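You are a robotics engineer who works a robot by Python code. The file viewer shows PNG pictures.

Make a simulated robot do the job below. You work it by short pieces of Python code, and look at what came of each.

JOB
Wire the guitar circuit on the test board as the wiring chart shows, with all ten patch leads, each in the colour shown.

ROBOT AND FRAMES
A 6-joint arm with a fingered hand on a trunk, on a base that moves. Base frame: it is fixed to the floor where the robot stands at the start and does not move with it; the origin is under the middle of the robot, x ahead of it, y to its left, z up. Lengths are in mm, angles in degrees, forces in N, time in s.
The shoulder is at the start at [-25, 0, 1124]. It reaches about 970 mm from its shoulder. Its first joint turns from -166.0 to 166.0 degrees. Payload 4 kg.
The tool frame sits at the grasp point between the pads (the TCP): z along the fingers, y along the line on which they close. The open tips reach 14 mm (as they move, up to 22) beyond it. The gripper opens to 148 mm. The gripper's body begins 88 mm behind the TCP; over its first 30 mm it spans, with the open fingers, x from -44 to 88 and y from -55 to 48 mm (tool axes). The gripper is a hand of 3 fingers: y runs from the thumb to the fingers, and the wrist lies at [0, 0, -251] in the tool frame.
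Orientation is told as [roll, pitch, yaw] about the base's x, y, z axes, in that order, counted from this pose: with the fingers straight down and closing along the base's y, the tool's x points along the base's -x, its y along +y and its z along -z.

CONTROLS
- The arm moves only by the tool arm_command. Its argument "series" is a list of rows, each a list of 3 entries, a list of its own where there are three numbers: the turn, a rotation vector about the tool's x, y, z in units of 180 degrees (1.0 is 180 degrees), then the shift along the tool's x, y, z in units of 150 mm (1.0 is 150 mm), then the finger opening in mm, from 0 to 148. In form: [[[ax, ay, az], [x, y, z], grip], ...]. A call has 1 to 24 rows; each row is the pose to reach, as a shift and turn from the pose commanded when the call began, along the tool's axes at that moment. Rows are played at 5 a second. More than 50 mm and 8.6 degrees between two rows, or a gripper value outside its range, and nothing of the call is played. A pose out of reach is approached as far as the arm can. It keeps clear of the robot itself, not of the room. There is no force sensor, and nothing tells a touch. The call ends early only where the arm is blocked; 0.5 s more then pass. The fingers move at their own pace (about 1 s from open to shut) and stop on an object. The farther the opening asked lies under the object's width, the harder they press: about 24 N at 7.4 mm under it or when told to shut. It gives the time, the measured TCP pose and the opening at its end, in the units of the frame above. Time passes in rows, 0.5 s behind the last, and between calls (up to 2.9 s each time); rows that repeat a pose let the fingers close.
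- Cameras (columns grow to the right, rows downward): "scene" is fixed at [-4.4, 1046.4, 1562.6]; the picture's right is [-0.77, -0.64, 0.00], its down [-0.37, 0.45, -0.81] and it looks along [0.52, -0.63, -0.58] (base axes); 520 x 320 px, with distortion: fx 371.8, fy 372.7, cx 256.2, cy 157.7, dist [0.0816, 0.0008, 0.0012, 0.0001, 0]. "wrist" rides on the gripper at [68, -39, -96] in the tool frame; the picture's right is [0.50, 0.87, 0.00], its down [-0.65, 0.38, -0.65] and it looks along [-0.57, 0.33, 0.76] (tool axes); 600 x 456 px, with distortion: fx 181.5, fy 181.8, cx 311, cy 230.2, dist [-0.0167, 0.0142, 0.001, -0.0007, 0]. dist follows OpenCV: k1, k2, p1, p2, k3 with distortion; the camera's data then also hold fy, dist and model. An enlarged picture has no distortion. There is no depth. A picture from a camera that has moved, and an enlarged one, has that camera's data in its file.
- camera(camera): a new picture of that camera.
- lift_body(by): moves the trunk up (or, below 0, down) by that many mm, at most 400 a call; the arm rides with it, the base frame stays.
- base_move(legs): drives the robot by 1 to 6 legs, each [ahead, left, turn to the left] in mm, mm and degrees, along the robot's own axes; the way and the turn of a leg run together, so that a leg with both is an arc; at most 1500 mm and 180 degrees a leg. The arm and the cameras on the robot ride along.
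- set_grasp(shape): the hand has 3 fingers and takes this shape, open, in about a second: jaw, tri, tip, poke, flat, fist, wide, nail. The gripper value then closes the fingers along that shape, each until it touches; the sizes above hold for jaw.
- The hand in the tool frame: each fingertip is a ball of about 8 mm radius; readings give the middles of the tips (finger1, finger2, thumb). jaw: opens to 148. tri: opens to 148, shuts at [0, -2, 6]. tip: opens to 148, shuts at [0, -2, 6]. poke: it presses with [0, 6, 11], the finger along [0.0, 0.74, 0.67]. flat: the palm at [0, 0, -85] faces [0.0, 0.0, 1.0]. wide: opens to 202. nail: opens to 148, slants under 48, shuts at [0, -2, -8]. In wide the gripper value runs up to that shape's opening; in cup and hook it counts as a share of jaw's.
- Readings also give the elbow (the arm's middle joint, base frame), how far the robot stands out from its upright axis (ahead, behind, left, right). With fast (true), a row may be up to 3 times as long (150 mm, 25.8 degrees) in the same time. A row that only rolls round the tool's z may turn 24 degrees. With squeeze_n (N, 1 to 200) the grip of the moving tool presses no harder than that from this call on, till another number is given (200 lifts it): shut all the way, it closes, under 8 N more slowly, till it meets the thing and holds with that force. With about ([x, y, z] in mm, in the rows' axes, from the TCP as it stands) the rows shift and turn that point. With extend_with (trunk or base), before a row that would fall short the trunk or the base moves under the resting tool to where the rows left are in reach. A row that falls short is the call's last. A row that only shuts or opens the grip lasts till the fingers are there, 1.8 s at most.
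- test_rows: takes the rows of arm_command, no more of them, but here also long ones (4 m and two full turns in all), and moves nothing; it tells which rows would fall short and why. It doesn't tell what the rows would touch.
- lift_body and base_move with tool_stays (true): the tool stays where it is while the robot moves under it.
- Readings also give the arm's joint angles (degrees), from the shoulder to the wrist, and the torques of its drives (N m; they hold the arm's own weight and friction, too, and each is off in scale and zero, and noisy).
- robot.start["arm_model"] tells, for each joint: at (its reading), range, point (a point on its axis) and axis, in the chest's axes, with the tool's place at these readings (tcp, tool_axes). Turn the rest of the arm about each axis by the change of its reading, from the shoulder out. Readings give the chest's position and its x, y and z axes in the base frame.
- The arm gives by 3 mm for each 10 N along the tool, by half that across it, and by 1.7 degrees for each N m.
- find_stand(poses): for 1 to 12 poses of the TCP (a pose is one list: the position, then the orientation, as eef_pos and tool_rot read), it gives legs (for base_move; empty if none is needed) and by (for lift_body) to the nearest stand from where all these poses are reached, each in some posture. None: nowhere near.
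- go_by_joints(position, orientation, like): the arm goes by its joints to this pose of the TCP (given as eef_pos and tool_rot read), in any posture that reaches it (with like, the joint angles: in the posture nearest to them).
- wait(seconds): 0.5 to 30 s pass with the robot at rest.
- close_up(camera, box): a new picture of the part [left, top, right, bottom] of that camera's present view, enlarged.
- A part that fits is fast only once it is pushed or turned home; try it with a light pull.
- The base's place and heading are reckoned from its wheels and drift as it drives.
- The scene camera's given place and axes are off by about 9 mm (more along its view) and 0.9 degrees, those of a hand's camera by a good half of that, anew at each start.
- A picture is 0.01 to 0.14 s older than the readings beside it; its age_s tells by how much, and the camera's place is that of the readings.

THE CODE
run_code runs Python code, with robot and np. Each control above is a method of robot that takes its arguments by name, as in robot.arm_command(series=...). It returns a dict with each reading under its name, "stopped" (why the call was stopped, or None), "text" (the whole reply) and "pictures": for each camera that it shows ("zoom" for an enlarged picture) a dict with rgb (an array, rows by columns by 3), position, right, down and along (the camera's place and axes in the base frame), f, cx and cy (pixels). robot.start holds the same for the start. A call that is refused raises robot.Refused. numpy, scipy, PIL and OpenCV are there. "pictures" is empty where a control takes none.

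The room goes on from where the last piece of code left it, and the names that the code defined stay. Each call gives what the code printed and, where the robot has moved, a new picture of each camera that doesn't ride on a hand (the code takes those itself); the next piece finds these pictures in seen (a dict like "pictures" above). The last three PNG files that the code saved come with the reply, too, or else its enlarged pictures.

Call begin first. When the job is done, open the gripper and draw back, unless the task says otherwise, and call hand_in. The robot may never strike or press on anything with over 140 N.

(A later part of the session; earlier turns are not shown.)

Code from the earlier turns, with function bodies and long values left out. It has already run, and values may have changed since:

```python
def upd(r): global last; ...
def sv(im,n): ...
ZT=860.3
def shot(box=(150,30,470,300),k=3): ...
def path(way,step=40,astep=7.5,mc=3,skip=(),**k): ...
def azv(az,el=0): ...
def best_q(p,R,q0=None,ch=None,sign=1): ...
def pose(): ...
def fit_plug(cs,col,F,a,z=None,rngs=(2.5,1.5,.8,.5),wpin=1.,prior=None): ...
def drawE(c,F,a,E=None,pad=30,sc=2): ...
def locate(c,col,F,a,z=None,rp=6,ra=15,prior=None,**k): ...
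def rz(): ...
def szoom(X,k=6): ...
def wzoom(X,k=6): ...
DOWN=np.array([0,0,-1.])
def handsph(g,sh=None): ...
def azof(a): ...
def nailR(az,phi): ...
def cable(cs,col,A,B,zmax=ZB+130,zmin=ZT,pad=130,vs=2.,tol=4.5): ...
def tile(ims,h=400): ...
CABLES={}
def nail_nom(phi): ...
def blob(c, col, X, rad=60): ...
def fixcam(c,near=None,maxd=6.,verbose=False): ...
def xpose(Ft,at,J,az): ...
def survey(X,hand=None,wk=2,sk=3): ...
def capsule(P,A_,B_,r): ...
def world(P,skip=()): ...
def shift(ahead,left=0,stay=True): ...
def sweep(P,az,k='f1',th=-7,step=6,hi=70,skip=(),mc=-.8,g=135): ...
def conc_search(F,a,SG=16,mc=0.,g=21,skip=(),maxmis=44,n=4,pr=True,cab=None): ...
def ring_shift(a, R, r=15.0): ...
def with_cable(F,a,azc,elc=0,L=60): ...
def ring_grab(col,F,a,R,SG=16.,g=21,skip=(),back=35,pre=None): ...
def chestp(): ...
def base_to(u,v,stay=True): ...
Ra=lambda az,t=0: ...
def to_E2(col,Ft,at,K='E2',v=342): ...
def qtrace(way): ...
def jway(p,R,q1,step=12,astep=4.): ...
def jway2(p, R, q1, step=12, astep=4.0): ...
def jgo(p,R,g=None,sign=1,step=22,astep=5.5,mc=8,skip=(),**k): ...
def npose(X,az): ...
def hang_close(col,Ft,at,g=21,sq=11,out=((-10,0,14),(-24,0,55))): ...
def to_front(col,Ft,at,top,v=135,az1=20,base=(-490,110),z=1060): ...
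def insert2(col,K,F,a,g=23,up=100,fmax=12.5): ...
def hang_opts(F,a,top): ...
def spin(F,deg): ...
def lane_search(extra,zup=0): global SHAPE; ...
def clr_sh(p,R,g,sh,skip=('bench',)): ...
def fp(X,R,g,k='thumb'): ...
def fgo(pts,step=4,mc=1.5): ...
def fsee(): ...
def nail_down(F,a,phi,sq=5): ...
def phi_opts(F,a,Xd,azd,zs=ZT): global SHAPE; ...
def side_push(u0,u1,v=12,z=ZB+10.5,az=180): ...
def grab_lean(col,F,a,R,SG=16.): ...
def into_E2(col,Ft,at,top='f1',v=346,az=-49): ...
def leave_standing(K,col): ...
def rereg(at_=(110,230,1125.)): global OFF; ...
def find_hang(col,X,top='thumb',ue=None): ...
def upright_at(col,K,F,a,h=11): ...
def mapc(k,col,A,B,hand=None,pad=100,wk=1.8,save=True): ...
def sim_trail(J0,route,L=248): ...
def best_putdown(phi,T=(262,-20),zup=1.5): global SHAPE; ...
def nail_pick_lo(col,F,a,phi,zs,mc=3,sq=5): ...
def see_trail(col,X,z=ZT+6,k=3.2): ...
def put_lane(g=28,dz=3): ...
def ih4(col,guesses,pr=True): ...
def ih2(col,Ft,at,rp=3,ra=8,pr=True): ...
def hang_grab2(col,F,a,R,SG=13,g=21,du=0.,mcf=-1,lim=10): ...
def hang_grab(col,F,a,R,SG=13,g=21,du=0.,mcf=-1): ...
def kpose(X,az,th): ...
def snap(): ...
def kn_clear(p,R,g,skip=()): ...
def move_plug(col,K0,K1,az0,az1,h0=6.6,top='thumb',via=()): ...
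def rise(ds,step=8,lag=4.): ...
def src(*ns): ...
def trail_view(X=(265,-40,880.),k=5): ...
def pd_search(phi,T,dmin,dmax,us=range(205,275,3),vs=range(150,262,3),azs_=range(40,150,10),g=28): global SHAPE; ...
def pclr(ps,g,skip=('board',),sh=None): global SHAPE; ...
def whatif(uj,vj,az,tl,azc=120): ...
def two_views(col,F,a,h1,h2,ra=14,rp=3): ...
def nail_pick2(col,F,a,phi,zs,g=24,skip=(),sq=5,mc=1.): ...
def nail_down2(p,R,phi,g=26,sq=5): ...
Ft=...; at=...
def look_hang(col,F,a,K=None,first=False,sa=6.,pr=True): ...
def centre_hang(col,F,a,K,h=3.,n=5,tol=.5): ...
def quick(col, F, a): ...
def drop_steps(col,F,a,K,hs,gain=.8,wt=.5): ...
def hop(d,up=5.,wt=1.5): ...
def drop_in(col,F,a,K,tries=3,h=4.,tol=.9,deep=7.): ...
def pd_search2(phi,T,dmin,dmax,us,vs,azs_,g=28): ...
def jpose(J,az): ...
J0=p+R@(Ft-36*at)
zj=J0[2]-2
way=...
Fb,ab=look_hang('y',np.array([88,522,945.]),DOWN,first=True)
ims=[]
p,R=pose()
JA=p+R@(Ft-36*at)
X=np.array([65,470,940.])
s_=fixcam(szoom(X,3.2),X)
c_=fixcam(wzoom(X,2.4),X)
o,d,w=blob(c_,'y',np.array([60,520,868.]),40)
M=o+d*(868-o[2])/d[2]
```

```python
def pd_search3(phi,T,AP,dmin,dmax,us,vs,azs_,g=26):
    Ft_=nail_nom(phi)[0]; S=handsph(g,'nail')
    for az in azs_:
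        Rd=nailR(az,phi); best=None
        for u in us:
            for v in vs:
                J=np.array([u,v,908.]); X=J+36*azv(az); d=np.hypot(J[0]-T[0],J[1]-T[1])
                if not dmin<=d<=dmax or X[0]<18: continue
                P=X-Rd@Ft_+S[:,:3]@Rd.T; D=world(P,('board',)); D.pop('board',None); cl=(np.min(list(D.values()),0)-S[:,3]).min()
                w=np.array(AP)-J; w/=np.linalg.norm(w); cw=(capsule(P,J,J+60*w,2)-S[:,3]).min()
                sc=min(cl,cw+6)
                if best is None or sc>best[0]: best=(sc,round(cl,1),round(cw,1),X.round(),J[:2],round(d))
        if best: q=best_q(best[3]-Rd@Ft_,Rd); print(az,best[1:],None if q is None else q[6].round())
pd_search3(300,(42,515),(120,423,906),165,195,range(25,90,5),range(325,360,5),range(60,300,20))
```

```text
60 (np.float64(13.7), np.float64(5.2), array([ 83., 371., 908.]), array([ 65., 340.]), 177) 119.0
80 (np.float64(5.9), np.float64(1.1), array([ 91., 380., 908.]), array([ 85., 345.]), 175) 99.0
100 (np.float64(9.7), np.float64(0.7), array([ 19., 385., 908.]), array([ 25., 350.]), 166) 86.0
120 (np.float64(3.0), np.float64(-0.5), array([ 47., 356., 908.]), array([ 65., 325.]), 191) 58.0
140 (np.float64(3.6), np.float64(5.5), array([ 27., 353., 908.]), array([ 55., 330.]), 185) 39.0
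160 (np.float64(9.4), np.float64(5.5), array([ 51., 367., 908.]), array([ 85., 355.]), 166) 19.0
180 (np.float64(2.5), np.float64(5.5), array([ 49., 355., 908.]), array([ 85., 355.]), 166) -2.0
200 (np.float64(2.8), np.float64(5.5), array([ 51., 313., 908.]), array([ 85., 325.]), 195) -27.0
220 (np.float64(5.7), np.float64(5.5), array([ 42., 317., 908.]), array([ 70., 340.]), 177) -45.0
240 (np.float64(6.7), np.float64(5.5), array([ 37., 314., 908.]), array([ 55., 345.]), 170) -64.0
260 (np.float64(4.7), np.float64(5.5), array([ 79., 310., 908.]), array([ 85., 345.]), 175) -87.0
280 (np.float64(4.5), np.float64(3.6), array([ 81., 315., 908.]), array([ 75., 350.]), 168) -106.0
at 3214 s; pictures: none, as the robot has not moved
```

```python
ims=[]
for ws in ([jpose((45,400,1052),45),jpose((40,392,1045),90)],[jpose((40,388,1040),150)]):
    path(ws,step=8,astep=5,w=0,hold=2,verbose=False); ims+=[szoom(np.array([70,450,940.]),2.6)['rgb'],wzoom(np.array([70,460,920.]),1.8)['rgb']]
print(*rz())
sv(tile(ims[:2],400),'a.png'); sv(tile(ims[2:],450),'b.png')
```

```text
r [15.2 13.2 14.1] z [-8.9 -8.6 -9.6] 14.9 3219.7
at 3220 s; pictures: scene, a.png, b.png
```

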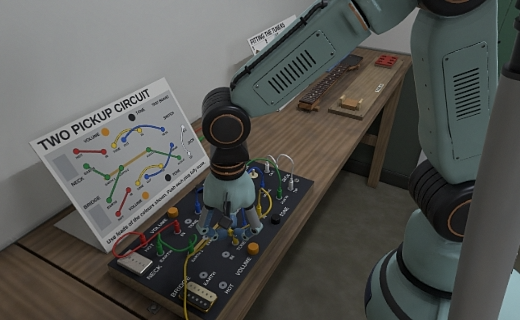

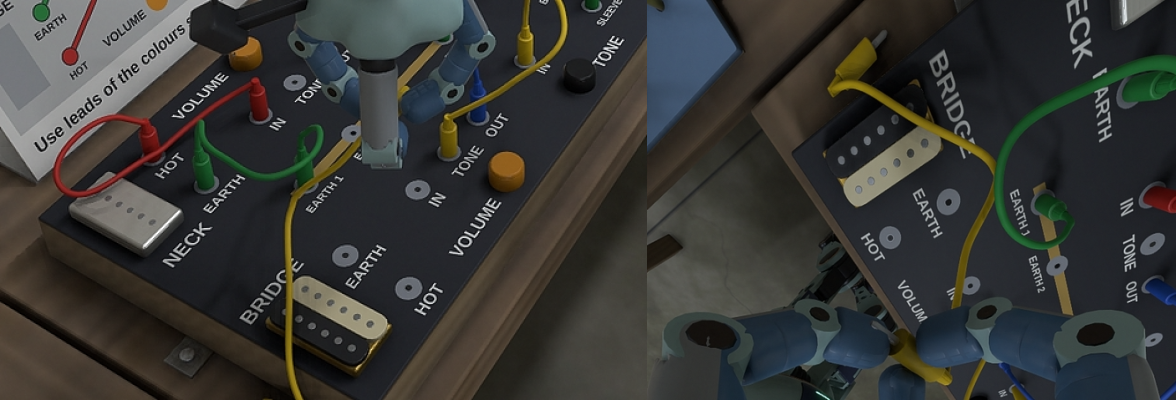

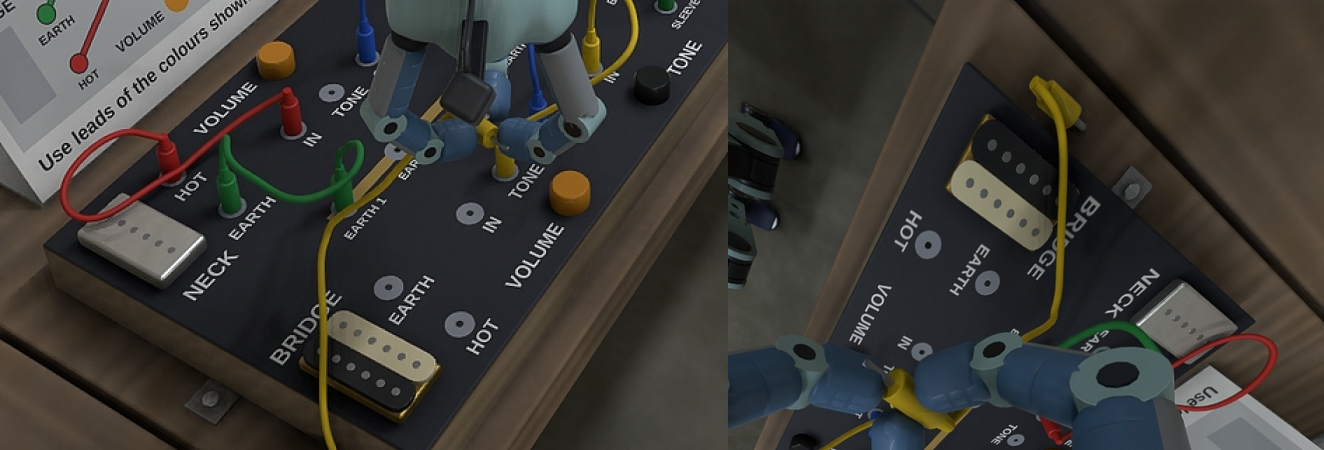

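```python
def trackB(col,F,a,ra=14,rp=5,onb=True):
    c=fixcam(wzoom(F-13*a,4),F); o,d,w=blob(c,col,F-13*a,35); z=(F-13*a)[2]; M=o+d*(z-o[2])/d[2]
    F,a=locate([c],col,M+13*a,a,rp=rp,ra=ra,prior=lambda F_,a_:[((F_+13.5*a_)[2]-ZT-1.3)/(.6 if onb else 8)])
    print('  F',F.round(1),'az',round(azof(a)),'tilt',round(np.degrees(np.arccos(-a[2]))),'joint',(F-36*a).round(),fit_plug.info); trackB.im=drawE(c,F,a,fit_plug.E[0],pad=130); return F,a
Fb,ab=trackB('y',np.array([72,522,868.]),azv(5,-30)); ims=[trackB.im]
for J in ((42,372,1005),(48,358,970),(55,350,945)):
    path([jpose(J,150)],step=7,astep=5,w=0,hold=2,verbose=True,mc=2)
    try: Fb,ab=trackB('y',Fb,ab); ims.append(trackB.im)
    except Exception as e: print(e)
sv(tile(ims,330),'a.png'); sv(tile([szoom(np.array([70,450,910.]),3)['rgb'],wzoom(np.array([70,460,910.]),1.6)['rgb']],450),'b.png')
```

```text
F [ 73.4 515.1 865.4] az 5 tilt 72 joint [ 39. 512. 876.] (61, 57)
at [  20.7  379.1 1000.5] gap 14.9 q [-31.   7.   0. 123.  -6.  44.  35.] clr (60.0, 'cG1', 4)
  F [ 71.  510.8 862.3] az 0 tilt 87 joint [ 35. 511. 864.] (29, 12)
at [ 26.7 365.1 965.5] gap 14.9 q [-29.  11.   0. 125.  -6.  38.  33.] clr (37.3, 'cY2', 13)
  F [ 76.5 518.6 863.8] az 4 tilt 81 joint [ 41. 516. 870.] (10, 8)
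at [ 33.7 357.1 940.5] gap 14.9 q [-27.  14.   0. 126.  -7.  34.  32.] clr (16.6, 'cY2', 14)
  F [113.5 522.  859.5] az -20 tilt 99 joint [ 80. 534. 854.] (10, 6)
at 3225 s; pictures: scene, a.png, b.png
```

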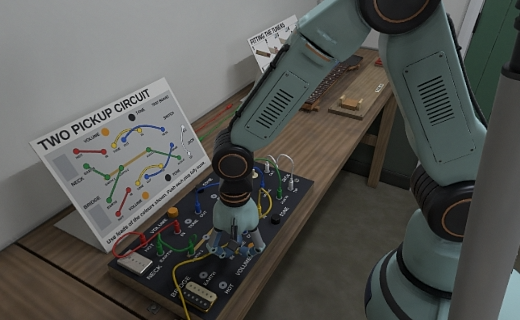

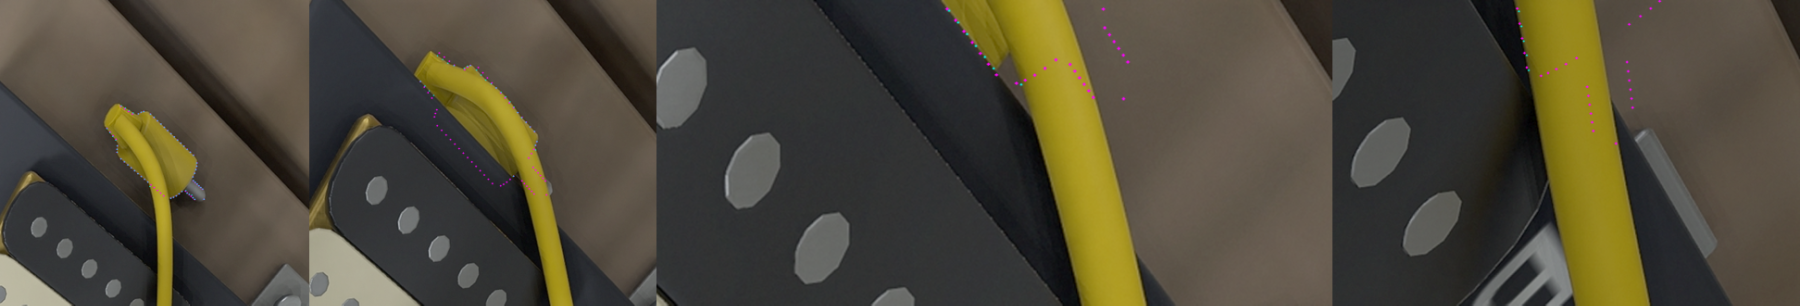

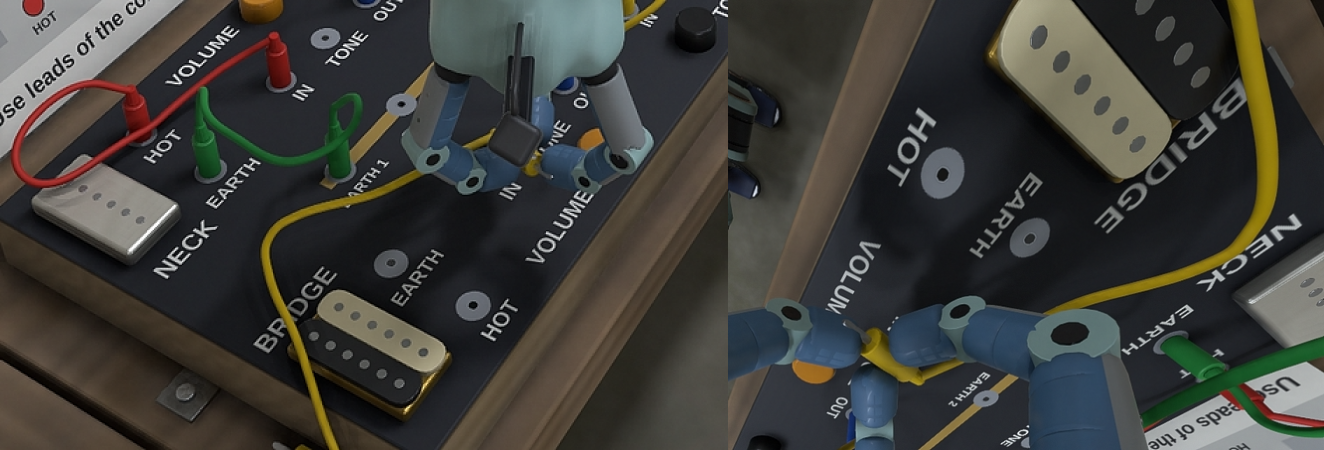

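```python
way=[jpose((42,365,985),150),jpose((28,390,1035),135),jpose((25,440,1095),115),jpose((35,495,1150),100),jpose((45,512,1222),95)]
qtrace(way)
path(way,step=9,astep=5,w=.3,hold=2,mc=2); upd(robot.wait(seconds=1.5)); print(*rz())
sv(tile([szoom(np.array([70,480,1030.]),1.4)['rgb'],shot((255,168,365,252),4)['rgb']],420),'a.png')
def whatif2(J,az,azc,SG=16.5,g=20):
    tl=np.degrees(np.arccos((J[2]-ZT-1.3)/49.5)); a=azv(az,tl-90); F=np.array(J,float)+36*a
    with_cable(F,a,azc,np.clip((902-J[2])*2,0,60),L=25); r=conc_search(F,a,SG=SG,g=g,n=1,pr=False,mc=-.3); CABLES.pop('tmp',None)
    return round(tl),None if not r else round(np.degrees(np.arccos(np.clip(r[0][:,2]@a,-1,1))))
for J in ((284,-10,881),(282,-16,884),(292,-8,882)):
    print(J,[(az,whatif2(J,az,140)) for az in (-60,-42)])
```

```text
n 27 min q5 35.0 maxstep [1. 1. 0. 3. 0. 2. 4.] err 0.2 end [-49.  13.   0.  78.  -6.  84. 103.]
at [  38.78  533.2  1217.73] gap 14.9 q [-49.  12.   0.  78.  -6.  84. 103.] clr (23.6, 'cY2', 14)
r [15.2 13.2 14.1] z [-8.9 -8.6 -9.6] 14.9 3235.3
(284, -10, 881) [(-60, (67, 32)), (-42, (67, 32))]
(282, -16, 884) [(-60, (63, 24)), (-42, (63, 24))]
(292, -8, 882) [(-60, (66, 32)), (-42, (66, 36))]
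at 3236 s; pictures: scene, a.png
```

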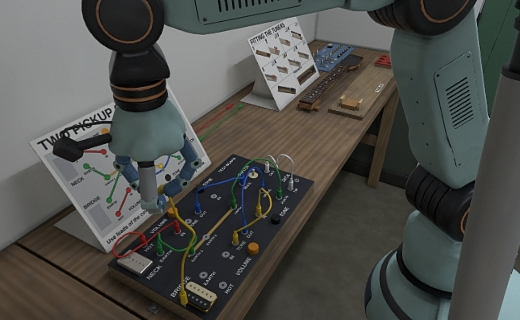

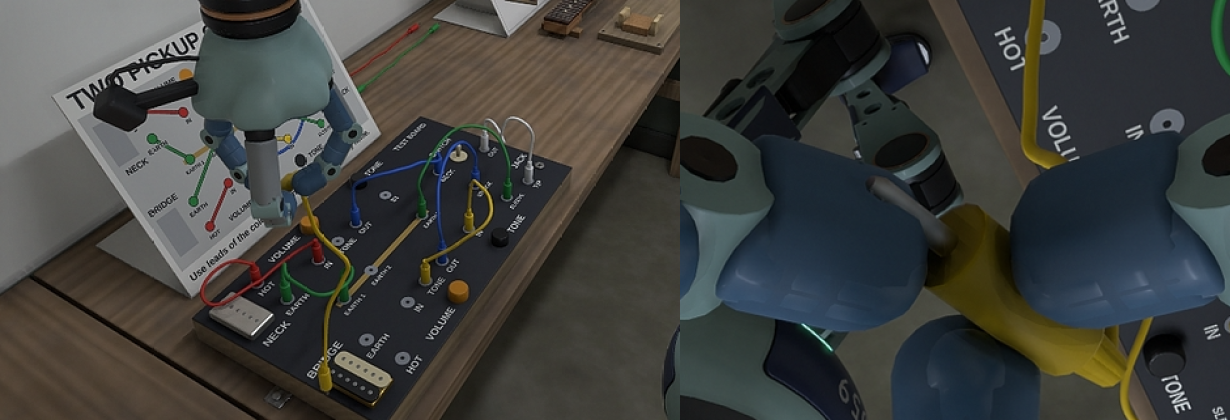

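```python
zj=1222
way=[jpose((48,435,zj),92),jpose((72,372,zj),90),jpose((140,327,zj),88),jpose((215,306,zj),85),jpose((238,275,zj),85),jpose((236,228,zj),85),jpose((238,130,zj),85)]
qtrace(way); path(way,step=12,astep=4,w=.3); print(*rz())
base_to(-330,20)
path([jpose((262,10,zj-8),85),jpose((275,-45,1175),85)],step=12,w=.3)
base_to(-285,-90); print(*rz())
sv(tile([szoom(np.array([275,-45,1010.]),1.6)['rgb'],shot((255,168,365,252),4)['rgb']],420),'a.png')
```

```text
n 38 min q5 81.0 maxstep [2. 2. 0. 3. 0. 1. 2.] err 0.1 end [ 3. 21.  0. 62.  0. 90. 61.]
at [ 235.1   152.5  1217.51] gap 14.9 q [ 3. 21.  0. 62.  0. 89. 61.] clr (225.3, 'chart', 6)
r [15.2 13.2 14.1] z [-8.9 -8.6 -9.6] 14.9 3248.3
  base None [136.1, 271.5, 8.9] chest [-330.   27. 1128.] tcp [ 236.  155. 1217.]
at [ 272.67  -22.51 1170.37] gap 14.2 q [ 4. 24.  0. 66.  0. 83. 60.] clr (180.7, 'chart', 6)
  base None [200.1, 164.6, 8.5] chest [-286.  -90. 1128.] tcp [ 273.  -22. 1170.]
r [15.2 13.5 14.1] z [-8.9 -8.4 -9.6] 14.2 3259.7
at 3260 s; pictures: scene, a.png
```

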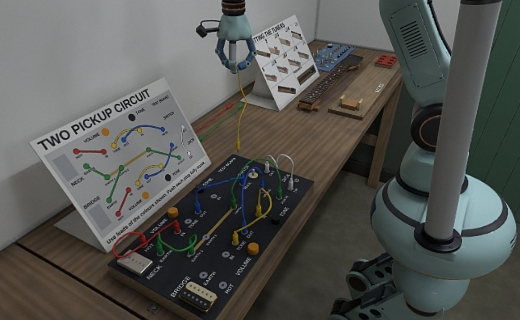

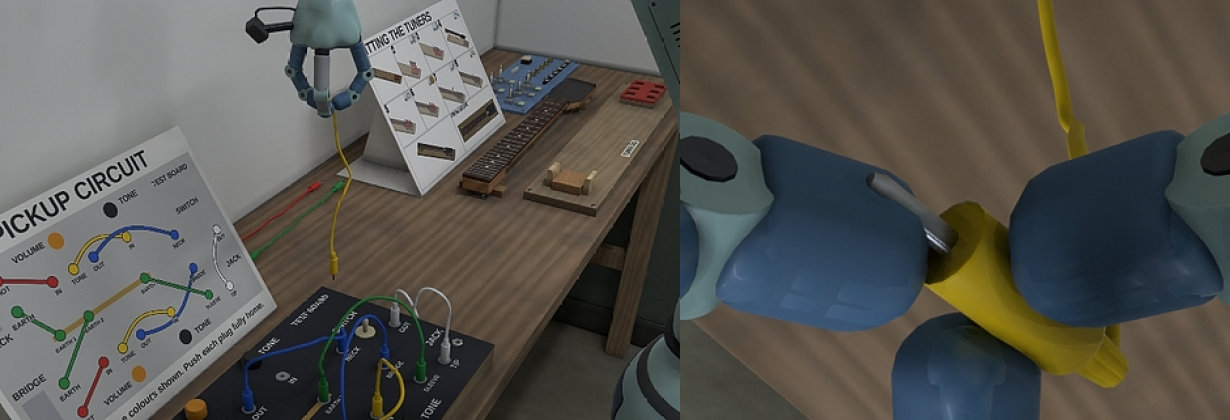

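```python
way=[jpose((340,-125,1170),85),jpose((342,-122,1150),85),jpose((338,-60,1108),85),jpose((328,0,1055),85),jpose((312,48,1005),85)]
qtrace(way); path(way,step=9,astep=4,w=.3,hold=2); print(*rz())
X=np.array([320,-70,880.])
sv(tile([szoom(X,3.5)['rgb'],wzoom(X,1.6)['rgb']],450),'a.png')
```

```text
n 28 min q5 61.0 maxstep [1. 2. 0. 3. 0. 2. 1.] err 0.2 end [-18.  32.   0.  80.  -3.  61.  83.]
at [ 309.61   69.81 1001.05] gap 14.0 q [-18.  32.   0.  80.  -3.  61.  83.] clr (54.5, 'chart', 6)
r [15.3 13.5 14.1] z [-9.4 -8.4 -9.6] 14.0 3272.1
at 3272 s; pictures: scene, a.png
```

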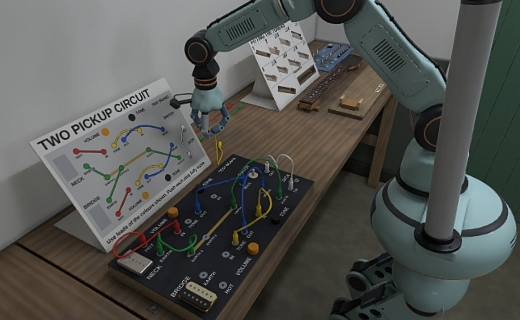

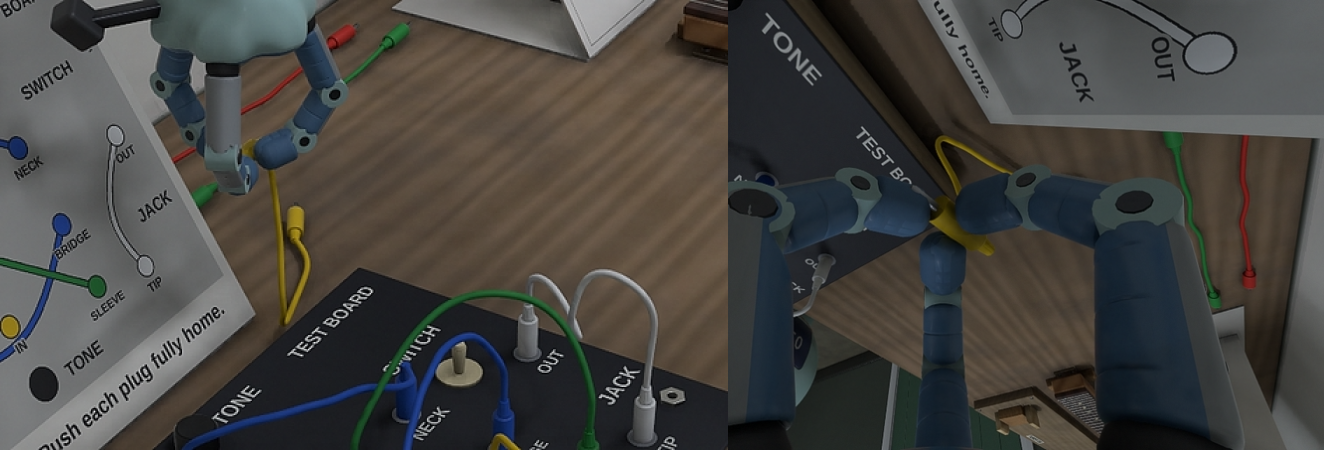

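```python
p,R=pose(); JA=p+R@(Ft-36*at)
X=np.array([320,10,890.]); s_=fixcam(szoom(X,4.5),X); c_=fixcam(wzoom(X,2.4),X)
o,d,w=blob(s_,'y',np.array([350,-40,866.]),50); M=o+d*(866-o[2])/d[2]; print('B',M.round(),'JA',JA.round())
Fb,ab=locate([s_],'y',M+13*azv(-55),azv(-55),z=866.3,rp=4,ra=20); print(Fb.round(),azof(ab),(Fb-36*ab).round(),fit_plug.info)
try:
    C=cable([s_,c_],'y',Fb-36*ab,JA,zmax=1010,pad=90); print(len(C)*5,C[::3].round().astype(int).tolist())
except Exception as e: print(e)
sv(tile([s_['rgb'],c_['rgb']],450),'a.png')
```

```text
B [375. -65. 866.] JA [ 312.   48. 1006.]
[384. -77. 866.] -55.77890302295185 [364. -48. 868.] (53, 45)
200 [[332, -17, 863], [327, -5, 870], [321, 8, 873], [315, 21, 874], [310, 35, 875], [304, 48, 879], [297, 56, 889], [298, 56, 903], [300, 53, 918], [303, 49, 932], [305, 46, 946], [302, 51, 959], [302, 52, 973], [303, 52, 988]]
at 3272 s; pictures: a.png
```

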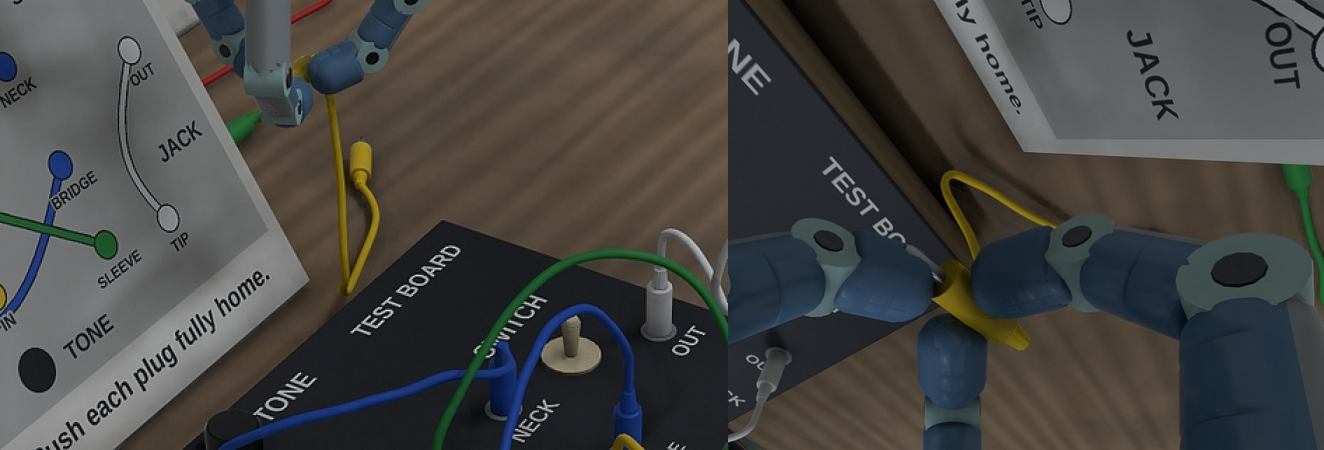

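```python
def state_y(X=(300,0,890.)):
    X=np.array(X,float); p,R=pose(); JA=p+R@(Ft-36*at)
    s_=fixcam(szoom(X,4.5),X); c_=fixcam(wzoom(X,2.2),X); state_y.cs=[s_,c_]; print(' JA',JA.round(),*rz()); return [s_['rgb'],c_['rgb']]
path([jpose((305,45,1040),85),jpose((262,62,1040),85)],step=8,w=0,hold=2); ims=state_y()
path([jpose((240,85,1025),85)],step=7,w=0,hold=2); ims+=state_y((280,10,890.))
sv(tile(ims[:2],420),'a.png'); sv(tile(ims[2:],450),'b.png')
```

```text
at [ 259.43   84.31 1035.5 ] gap 14.0 q [-21.  24.   0.  89.  -3.  60.  86.] clr (59.3, 'chart', 6)
 JA [ 262.   62. 1040.] r [15.3 13.5 14.1] z [-9.7 -8.4 -9.6] 14.0 3275.1
at [ 237.43  107.31 1020.5 ] gap 14.0 q [-24.  23.   0.  93.  -4.  57.  90.] clr (82.5, 'cG3', 23)
 JA [ 240.   85. 1025.] r [15.3 13.5 14.1] z [-9.7 -8.4 -9.6] 14.0 3276.9
at 3277 s; pictures: scene, a.png, b.png
```

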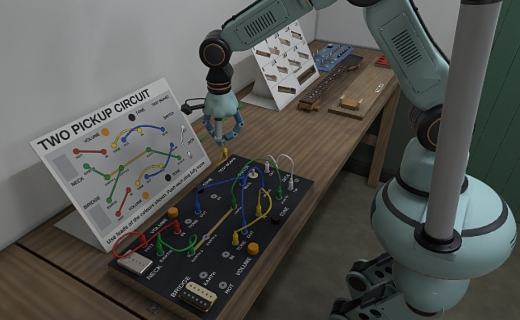

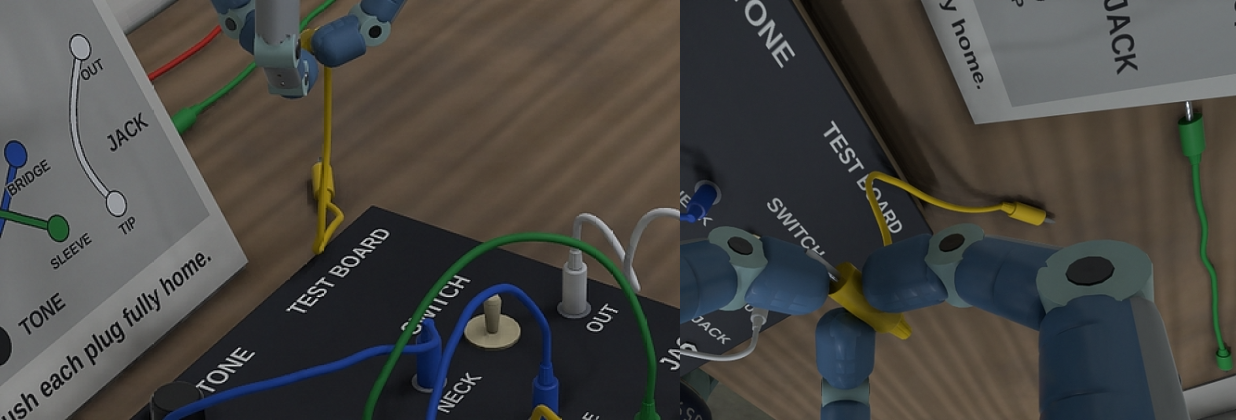

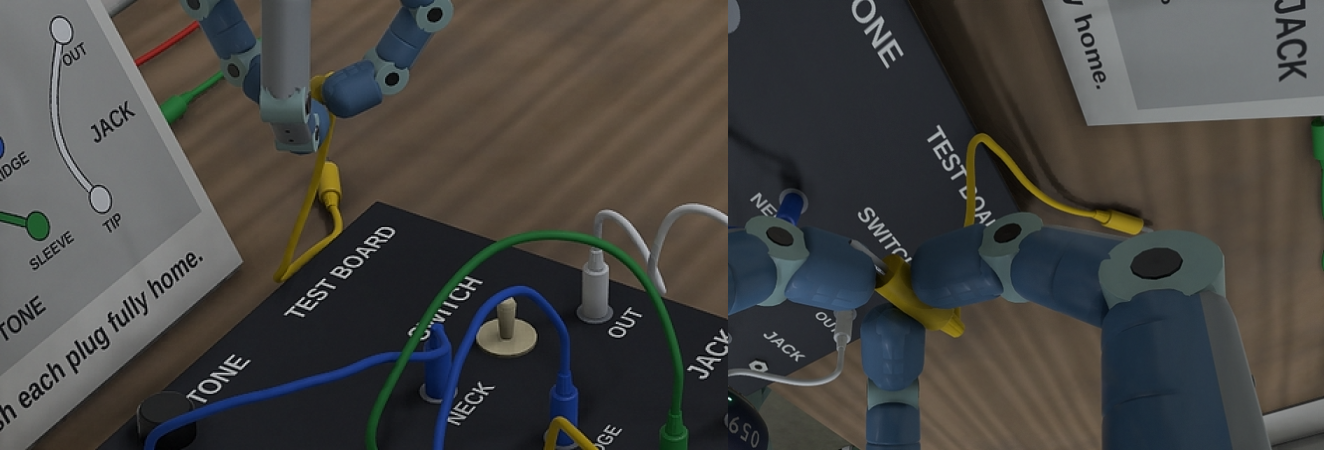

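```python
path([jpose((222,45,1035),85),jpose((200,15,1028),85)],step=7,w=0,hold=2); ims=state_y((280,0,890.))
def traceY(Mg,azg):
    s_,c_=state_y.cs; p,R=pose(); JA=p+R@(Ft-36*at); Mg=np.array(Mg,float)
    o,d,w=blob(c_,'y',Mg,45); M=o+d*(Mg[2]-o[2])/d[2]
    F,a=locate([c_,s_],'y',M+13*azv(azg),azv(azg,-8),rp=4,ra=20,prior=lambda F_,a_:[(min((F_+13.5*a_)[2]-ZT-1.5,F_[2]-ZT-5.5))/.7])
    print('  B F',F.round(),'az',round(azof(a)),'tilt',round(np.degrees(np.arccos(-a[2]))),'joint',(F-36*a).round(),fit_plug.info,'chord',np.linalg.norm(F-36*a-JA).round())
    try:
        C=cable([s_,c_],'y',F-36*a,JA,zmax=JA[2]+10,pad=90); print(len(C)*5,C[::3].round().astype(int).tolist())
    except Exception as e: print(e)
    return F,a
Fb,ab=traceY((330,-20,867),-30)
sv(tile(ims,450),'a.png')
```

```text
at [ 197.43   37.31 1023.5 ] gap 14.0 q [-18.  14.   0. 106.  -3.  52.  84.] clr (75.3, 'cG3', 26)
 JA [ 200.   15. 1028.] r [15.3 13.5 14.1] z [-9.7 -8.4 -9.6] 14.0 3280.2
  B F [334. -58. 867.] az -52 tilt 86 joint [312. -29. 869.] (107, 92) chord 199.0
220 [[311, -29, 871], [307, -21, 883], [300, -12, 892], [293, -2, 901], [286, 10, 906], [280, 23, 911], [276, 36, 917], [273, 50, 921], [266, 60, 930], [256, 59, 940], [249, 52, 951], [242, 43, 961], [234, 35, 971], [227, 29, 982], [220, 27, 994]]
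at 3280 s; pictures: scene, a.png
```

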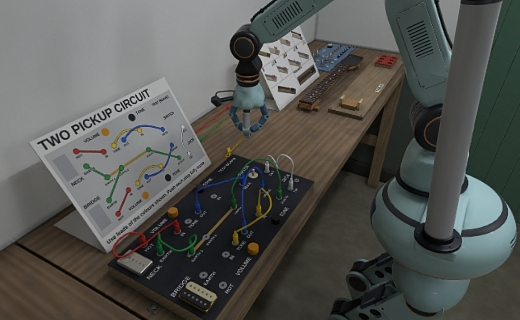

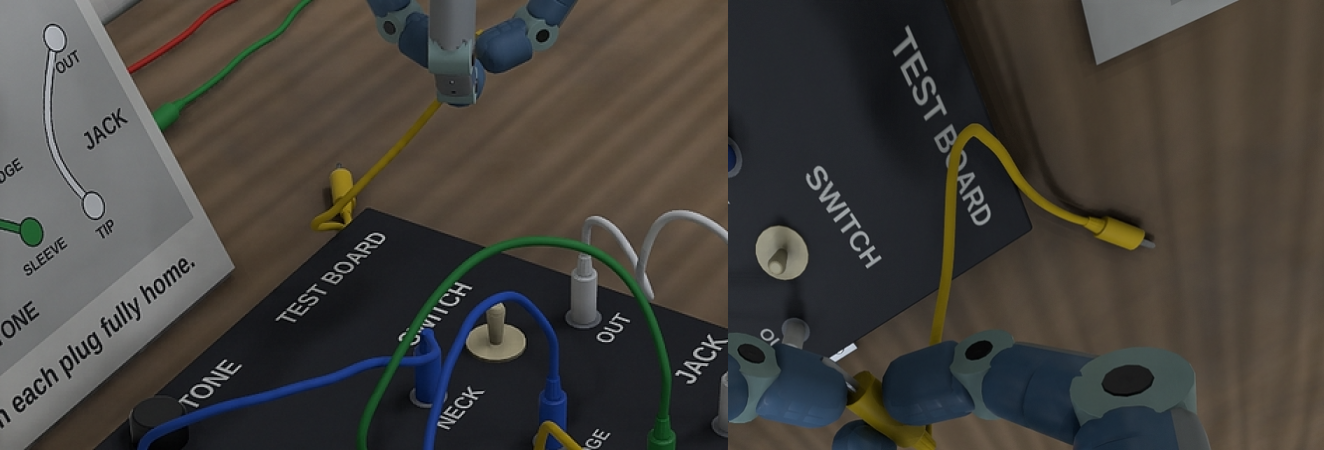

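```python
path([jpose((245,45,1050),85),jpose((300,70,1048),80),jpose((325,72,1030),80)],step=7,w=0,hold=2,mc=12); ims=state_y((285,20,890.))
Fb,ab=traceY(Fb-13*ab,azof(ab))
sv(tile(ims,450),'a.png')
```

```text
at [ 324.39   94.45 1025.5 ] gap 14.1 q [-20.  34.   0.  72.  -3.  66.  89.] clr (54.2, 'chart', 6)
 JA [ 325.   72. 1030.] r [15.3 13.5 14.1] z [-9.7 -8.4 -9.6] 14.1 3285.6
  B F [264.   0. 869.] az -43 tilt 59 joint [241.  21. 888.] (21, 10) chord 173.0
165 [[305, 66, 909], [303, 79, 915], [306, 93, 915], [311, 107, 913], [315, 110, 924], [315, 105, 938], [317, 98, 951], [319, 89, 963], [319, 85, 977], [321, 80, 991], [319, 79, 1006]]
at 3286 s; pictures: scene, a.png
```

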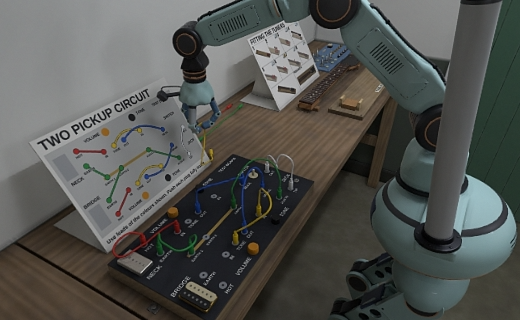

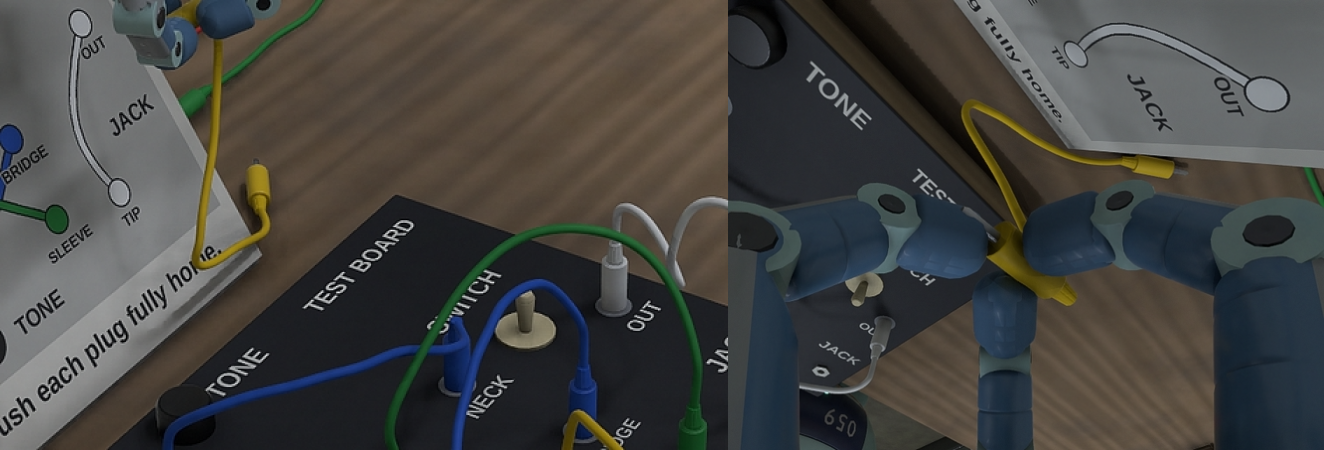

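```python
path([jpose((325,55,1052),80),jpose((318,0,1055),80),jpose((280,-2,1052),80),jpose((268,4,1035),80)],step=7,w=0,hold=2,mc=12); ims=state_y((280,0,890.))
Fb,ab=traceY((310,-70,867),-50)
sv(tile(ims,450),'a.png')
```

```text
at [ 267.39   26.45 1030.5 ] gap 14.0 q [-15.  23.   0.  91.  -2.  59.  84.] clr (56.9, 'chart', 6)
 JA [ 268.    4. 1035.] r [15.3 13.5 14.1] z [-9.7 -8.4 -9.6] 14.0 3290.6
  B F [309. -24. 873.] az -23 tilt 42 joint [287. -15. 900.] (36, 22) chord 138.0
185 [[287, -11, 892], [274, -11, 894], [261, -6, 899], [248, 0, 905], [235, 4, 911], [227, 7, 922], [228, 5, 937], [235, 3, 950], [242, 1, 963], [248, 1, 976], [251, 3, 991], [254, 5, 1005], [258, 6, 1020]]
at 3291 s; pictures: scene, a.png
```

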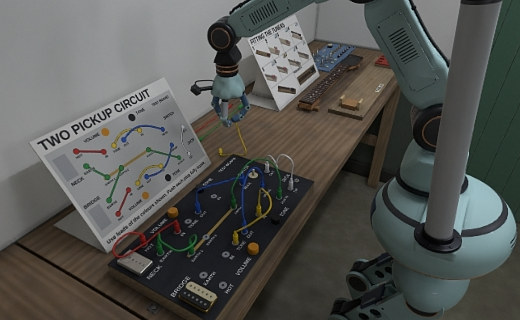

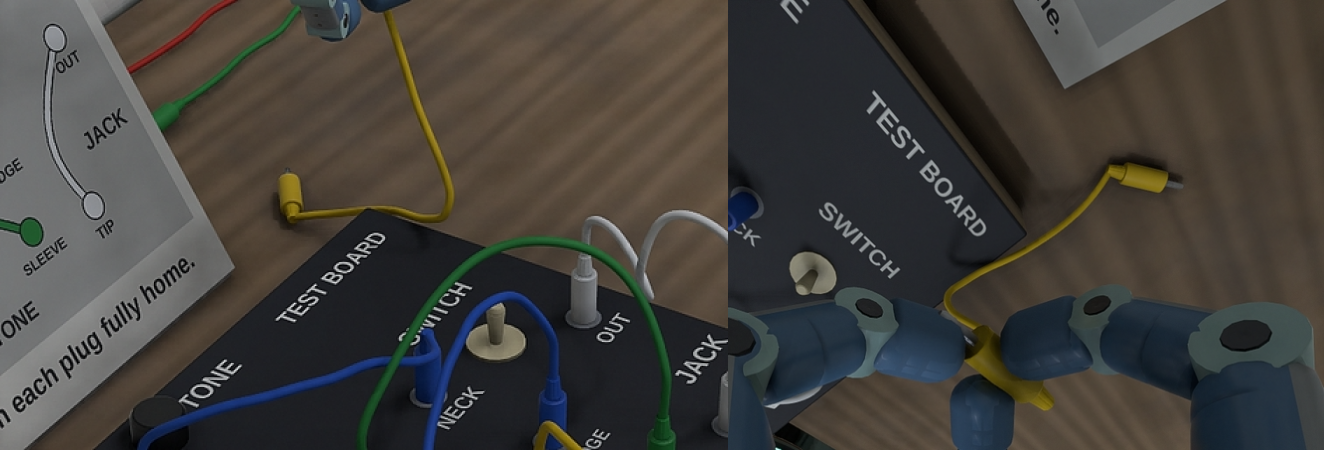

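```python
path([jpose((266,45,1018),80),jpose((262,85,992),80)],step=6,w=0,hold=2,mc=12); ims=state_y((280,10,890.))
Fb,ab=traceY((335,-25,867),-50)
sv(tile(ims,450),'a.png')
```

```text
at [261.39 107.45 987.5 ] gap 14.0 q [-23.  29.   0.  89.  -4.  55.  94.] clr (87.2, 'board', 0)
 JA [262.  85. 992.] r [15.3 13.5 14.1] z [-9.7 -8.4 -9.6] 14.0 3294.3
  B F [361. -38. 866.] az -52 tilt 89 joint [339. -10. 866.] (109, 94) chord 175.0
55 [[338, -9, 867], [336, -2, 880], [330, 4, 892], [325, 12, 904]]
at 3294 s; pictures: scene, a.png
```

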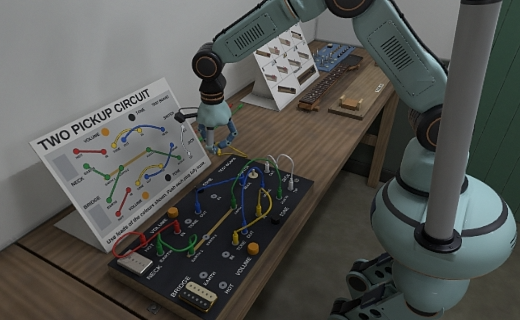

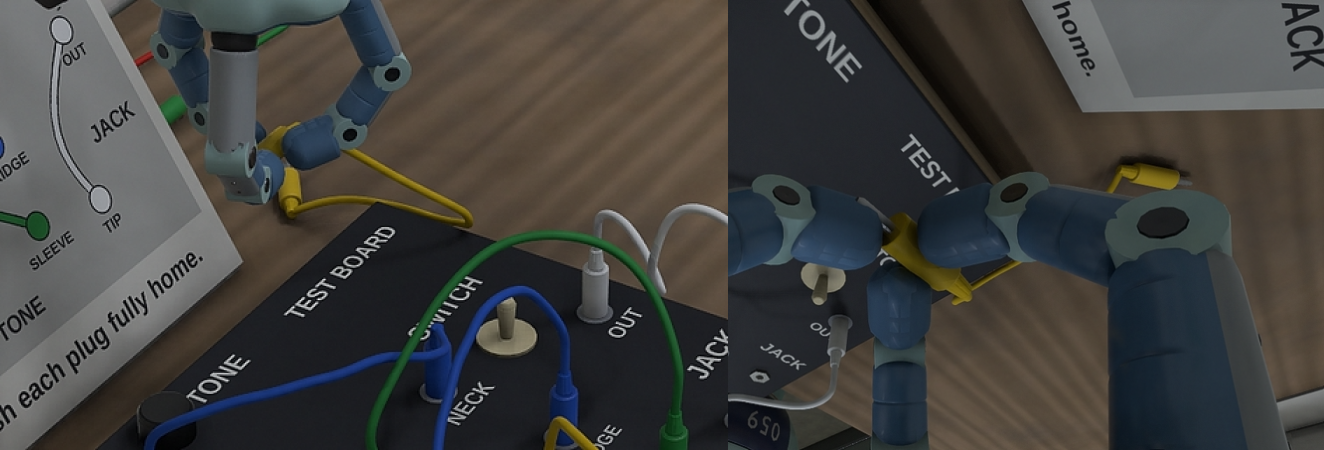

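```python
path([jpose((266,40,1020),80),jpose((290,-30,1048),80),jpose((290,-95,1052),80),jpose((255,-85,1045),80),jpose((245,-60,1032),80)],step=7,w=0,hold=2,mc=12); ims=state_y((280,-50,890.))
Fb,ab=traceY((325,-75,867),-20)
sv(tile(ims,450),'a.png')
```

```text
at [ 244.39  -37.55 1027.5 ] gap 13.9 q [-8. 18.  0. 99. -1. 55. 77.] clr (90.7, 'board', 0)
 JA [ 245.  -60. 1032.] r [15.3 13.5 14.1] z [-9.7 -8.4 -9.6] 13.9 3303.5
  B F [334. -59. 866.] az -52 tilt 91 joint [312. -31. 865.] (115, 72) chord 182.0
245 [[311, -31, 865], [304, -43, 869], [292, -51, 874], [280, -57, 880], [267, -61, 886], [254, -65, 892], [240, -68, 897], [227, -70, 902], [214, -74, 909], [208, -77, 922], [212, -78, 936], [216, -74, 950], [222, -70, 963], [226, -66, 976], [227, -59, 990], [229, -56, 1004], [235, -56, 1018]]
at 3304 s; pictures: scene, a.png
```

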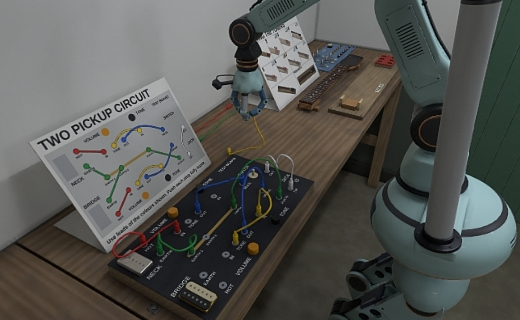

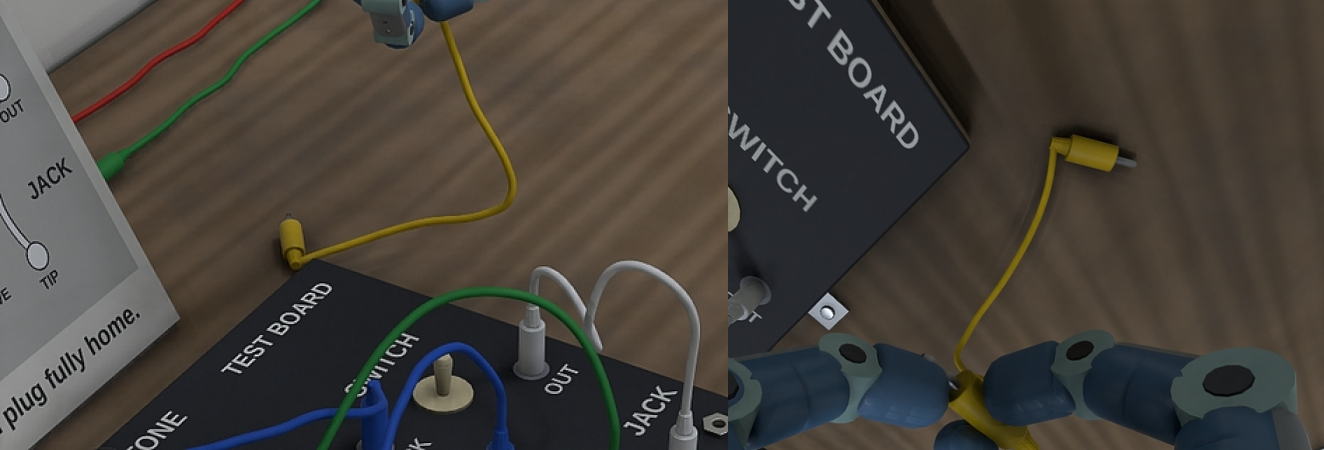

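```python
path([jpose((212,-58,1030),80)],step=6,w=0,hold=2,mc=12); ims=state_y((270,-30,890.)); Fb,ab=traceY(Fb-13*ab-[15,0,0],azof(ab))
path([jpose((225,0,1030),80),jpose((245,55,1010),80),jpose((250,85,985),80)],step=6,w=0,hold=2,mc=12); ims+=state_y((270,0,890.)); Fb,ab=traceY(Fb-13*ab,azof(ab))
sv(tile(ims[:2],380),'a.png'); sv(tile(ims[2:],450),'b.png')
```

```text
at [ 211.39  -35.55 1025.5 ] gap 13.9 q [ -8.  14.   0. 106.  -2.  52.  78.] clr (102.4, 'cW', 23)
 JA [ 212.  -58. 1030.] r [15.3 13.5 14.1] z [-9.7 -8.4 -9.6] 13.9 3305.3
  B F [306. -80. 866.] az -52 tilt 89 joint [284. -51. 866.] (113, 74) chord 179.0
215 [[284, -53, 867], [271, -60, 870], [258, -64, 875], [244, -66, 880], [231, -65, 888], [218, -64, 894], [203, -62, 898], [190, -60, 903], [177, -60, 911], [172, -61, 924], [178, -64, 938], [185, -64, 951], [192, -64, 964], [194, -60, 978], [196, -52, 990]]
at [249.39 107.45 980.5 ] gap 13.9 q [-24.  28.   0.  92.  -4.  53.  94.] clr (75.1, 'pSWN', 12)
 JA [250.  85. 985.] r [15.3 13.5 14.1] z [-9.7 -8.4 -9.6] 13.9 3311.9
  B F [276. -49. 871.] az -80 tilt 49 joint [271. -22. 894.] (50, 21) chord 142.0
160 [[265, -22, 894], [251, -18, 895], [241, -10, 902], [228, -3, 906], [221, 7, 913], [224, 17, 924], [225, 28, 934], [227, 37, 946], [235, 46, 955], [242, 57, 960], [238, 72, 962]]
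at 3312 s; pictures: scene, a.png, b.png
```

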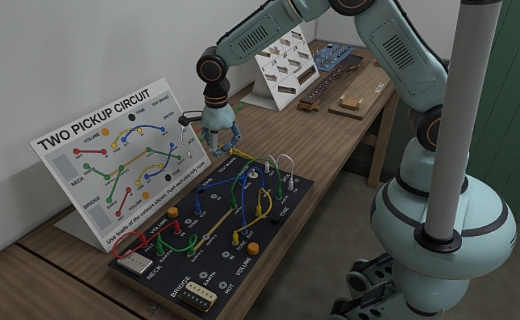

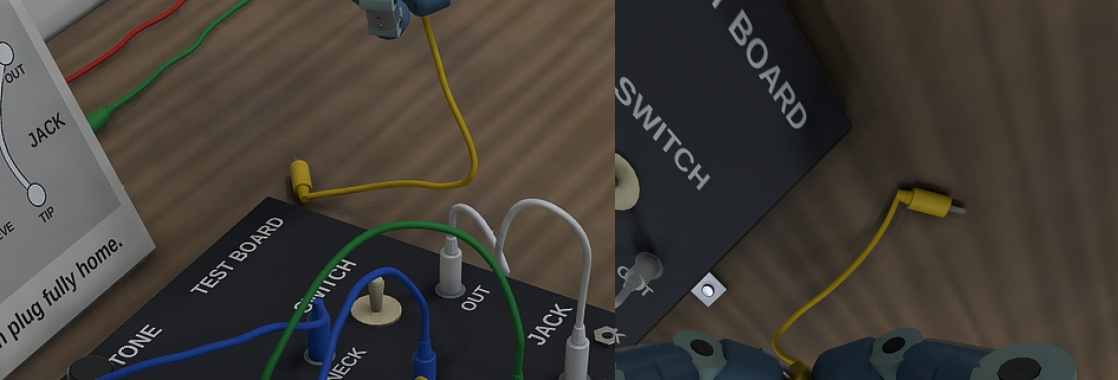

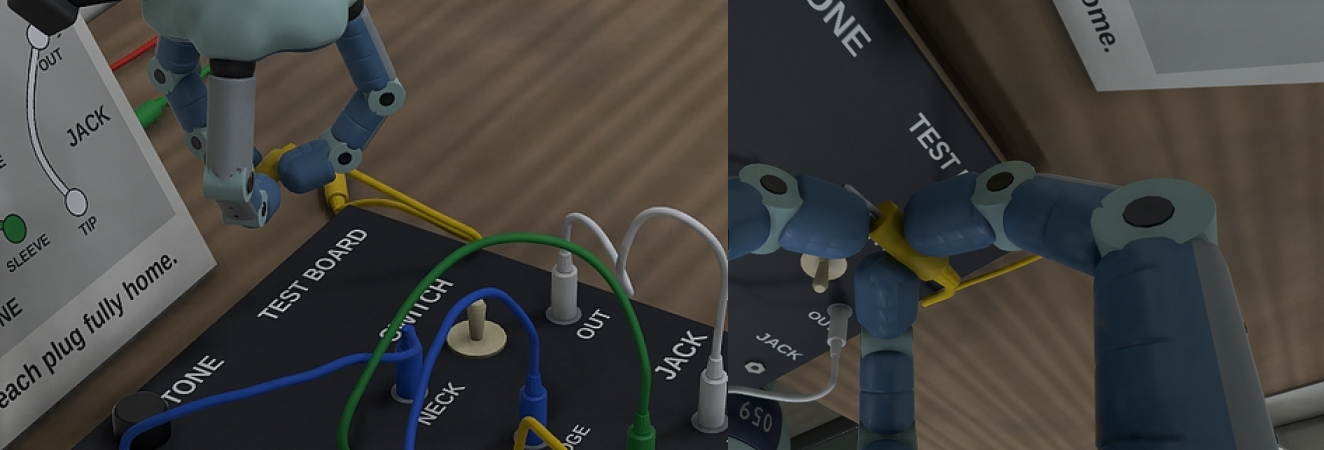

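```python
path([jpose((252,105,968),100),jpose((252,118,955),118)],step=6,astep=4,w=0,hold=2,mc=8); ims=state_y((275,-10,890.))
s_=fixcam(szoom(np.array([290,-40,875.]),6),np.array([250,50,900.]))
F_,a_=locate([s_],'y',np.array([305,-70,866.3]),azv(-58),z=866.3,rp=8,ra=14); print(F_.round(),round(azof(a_)),(F_-36*a_).round(),fit_plug.info)
sv(tile([drawE(s_,F_,a_,fit_plug.E[0],pad=150),ims[1]],450),'a.png')
```

```text
at [237.7  135.31 950.5 ] gap 13.9 q [-27.  30.   0.  94.  -5.  49.  60.] clr (35.5, 'cG3', 26)
 JA [252. 118. 955.] r [15.3 13.5 14.1] z [-9.7 -8.4 -9.6] 13.9 3314.6
[278. -44. 866.] -8 [243. -38. 866.] (43, 30)
at 3315 s; pictures: scene, a.png
```

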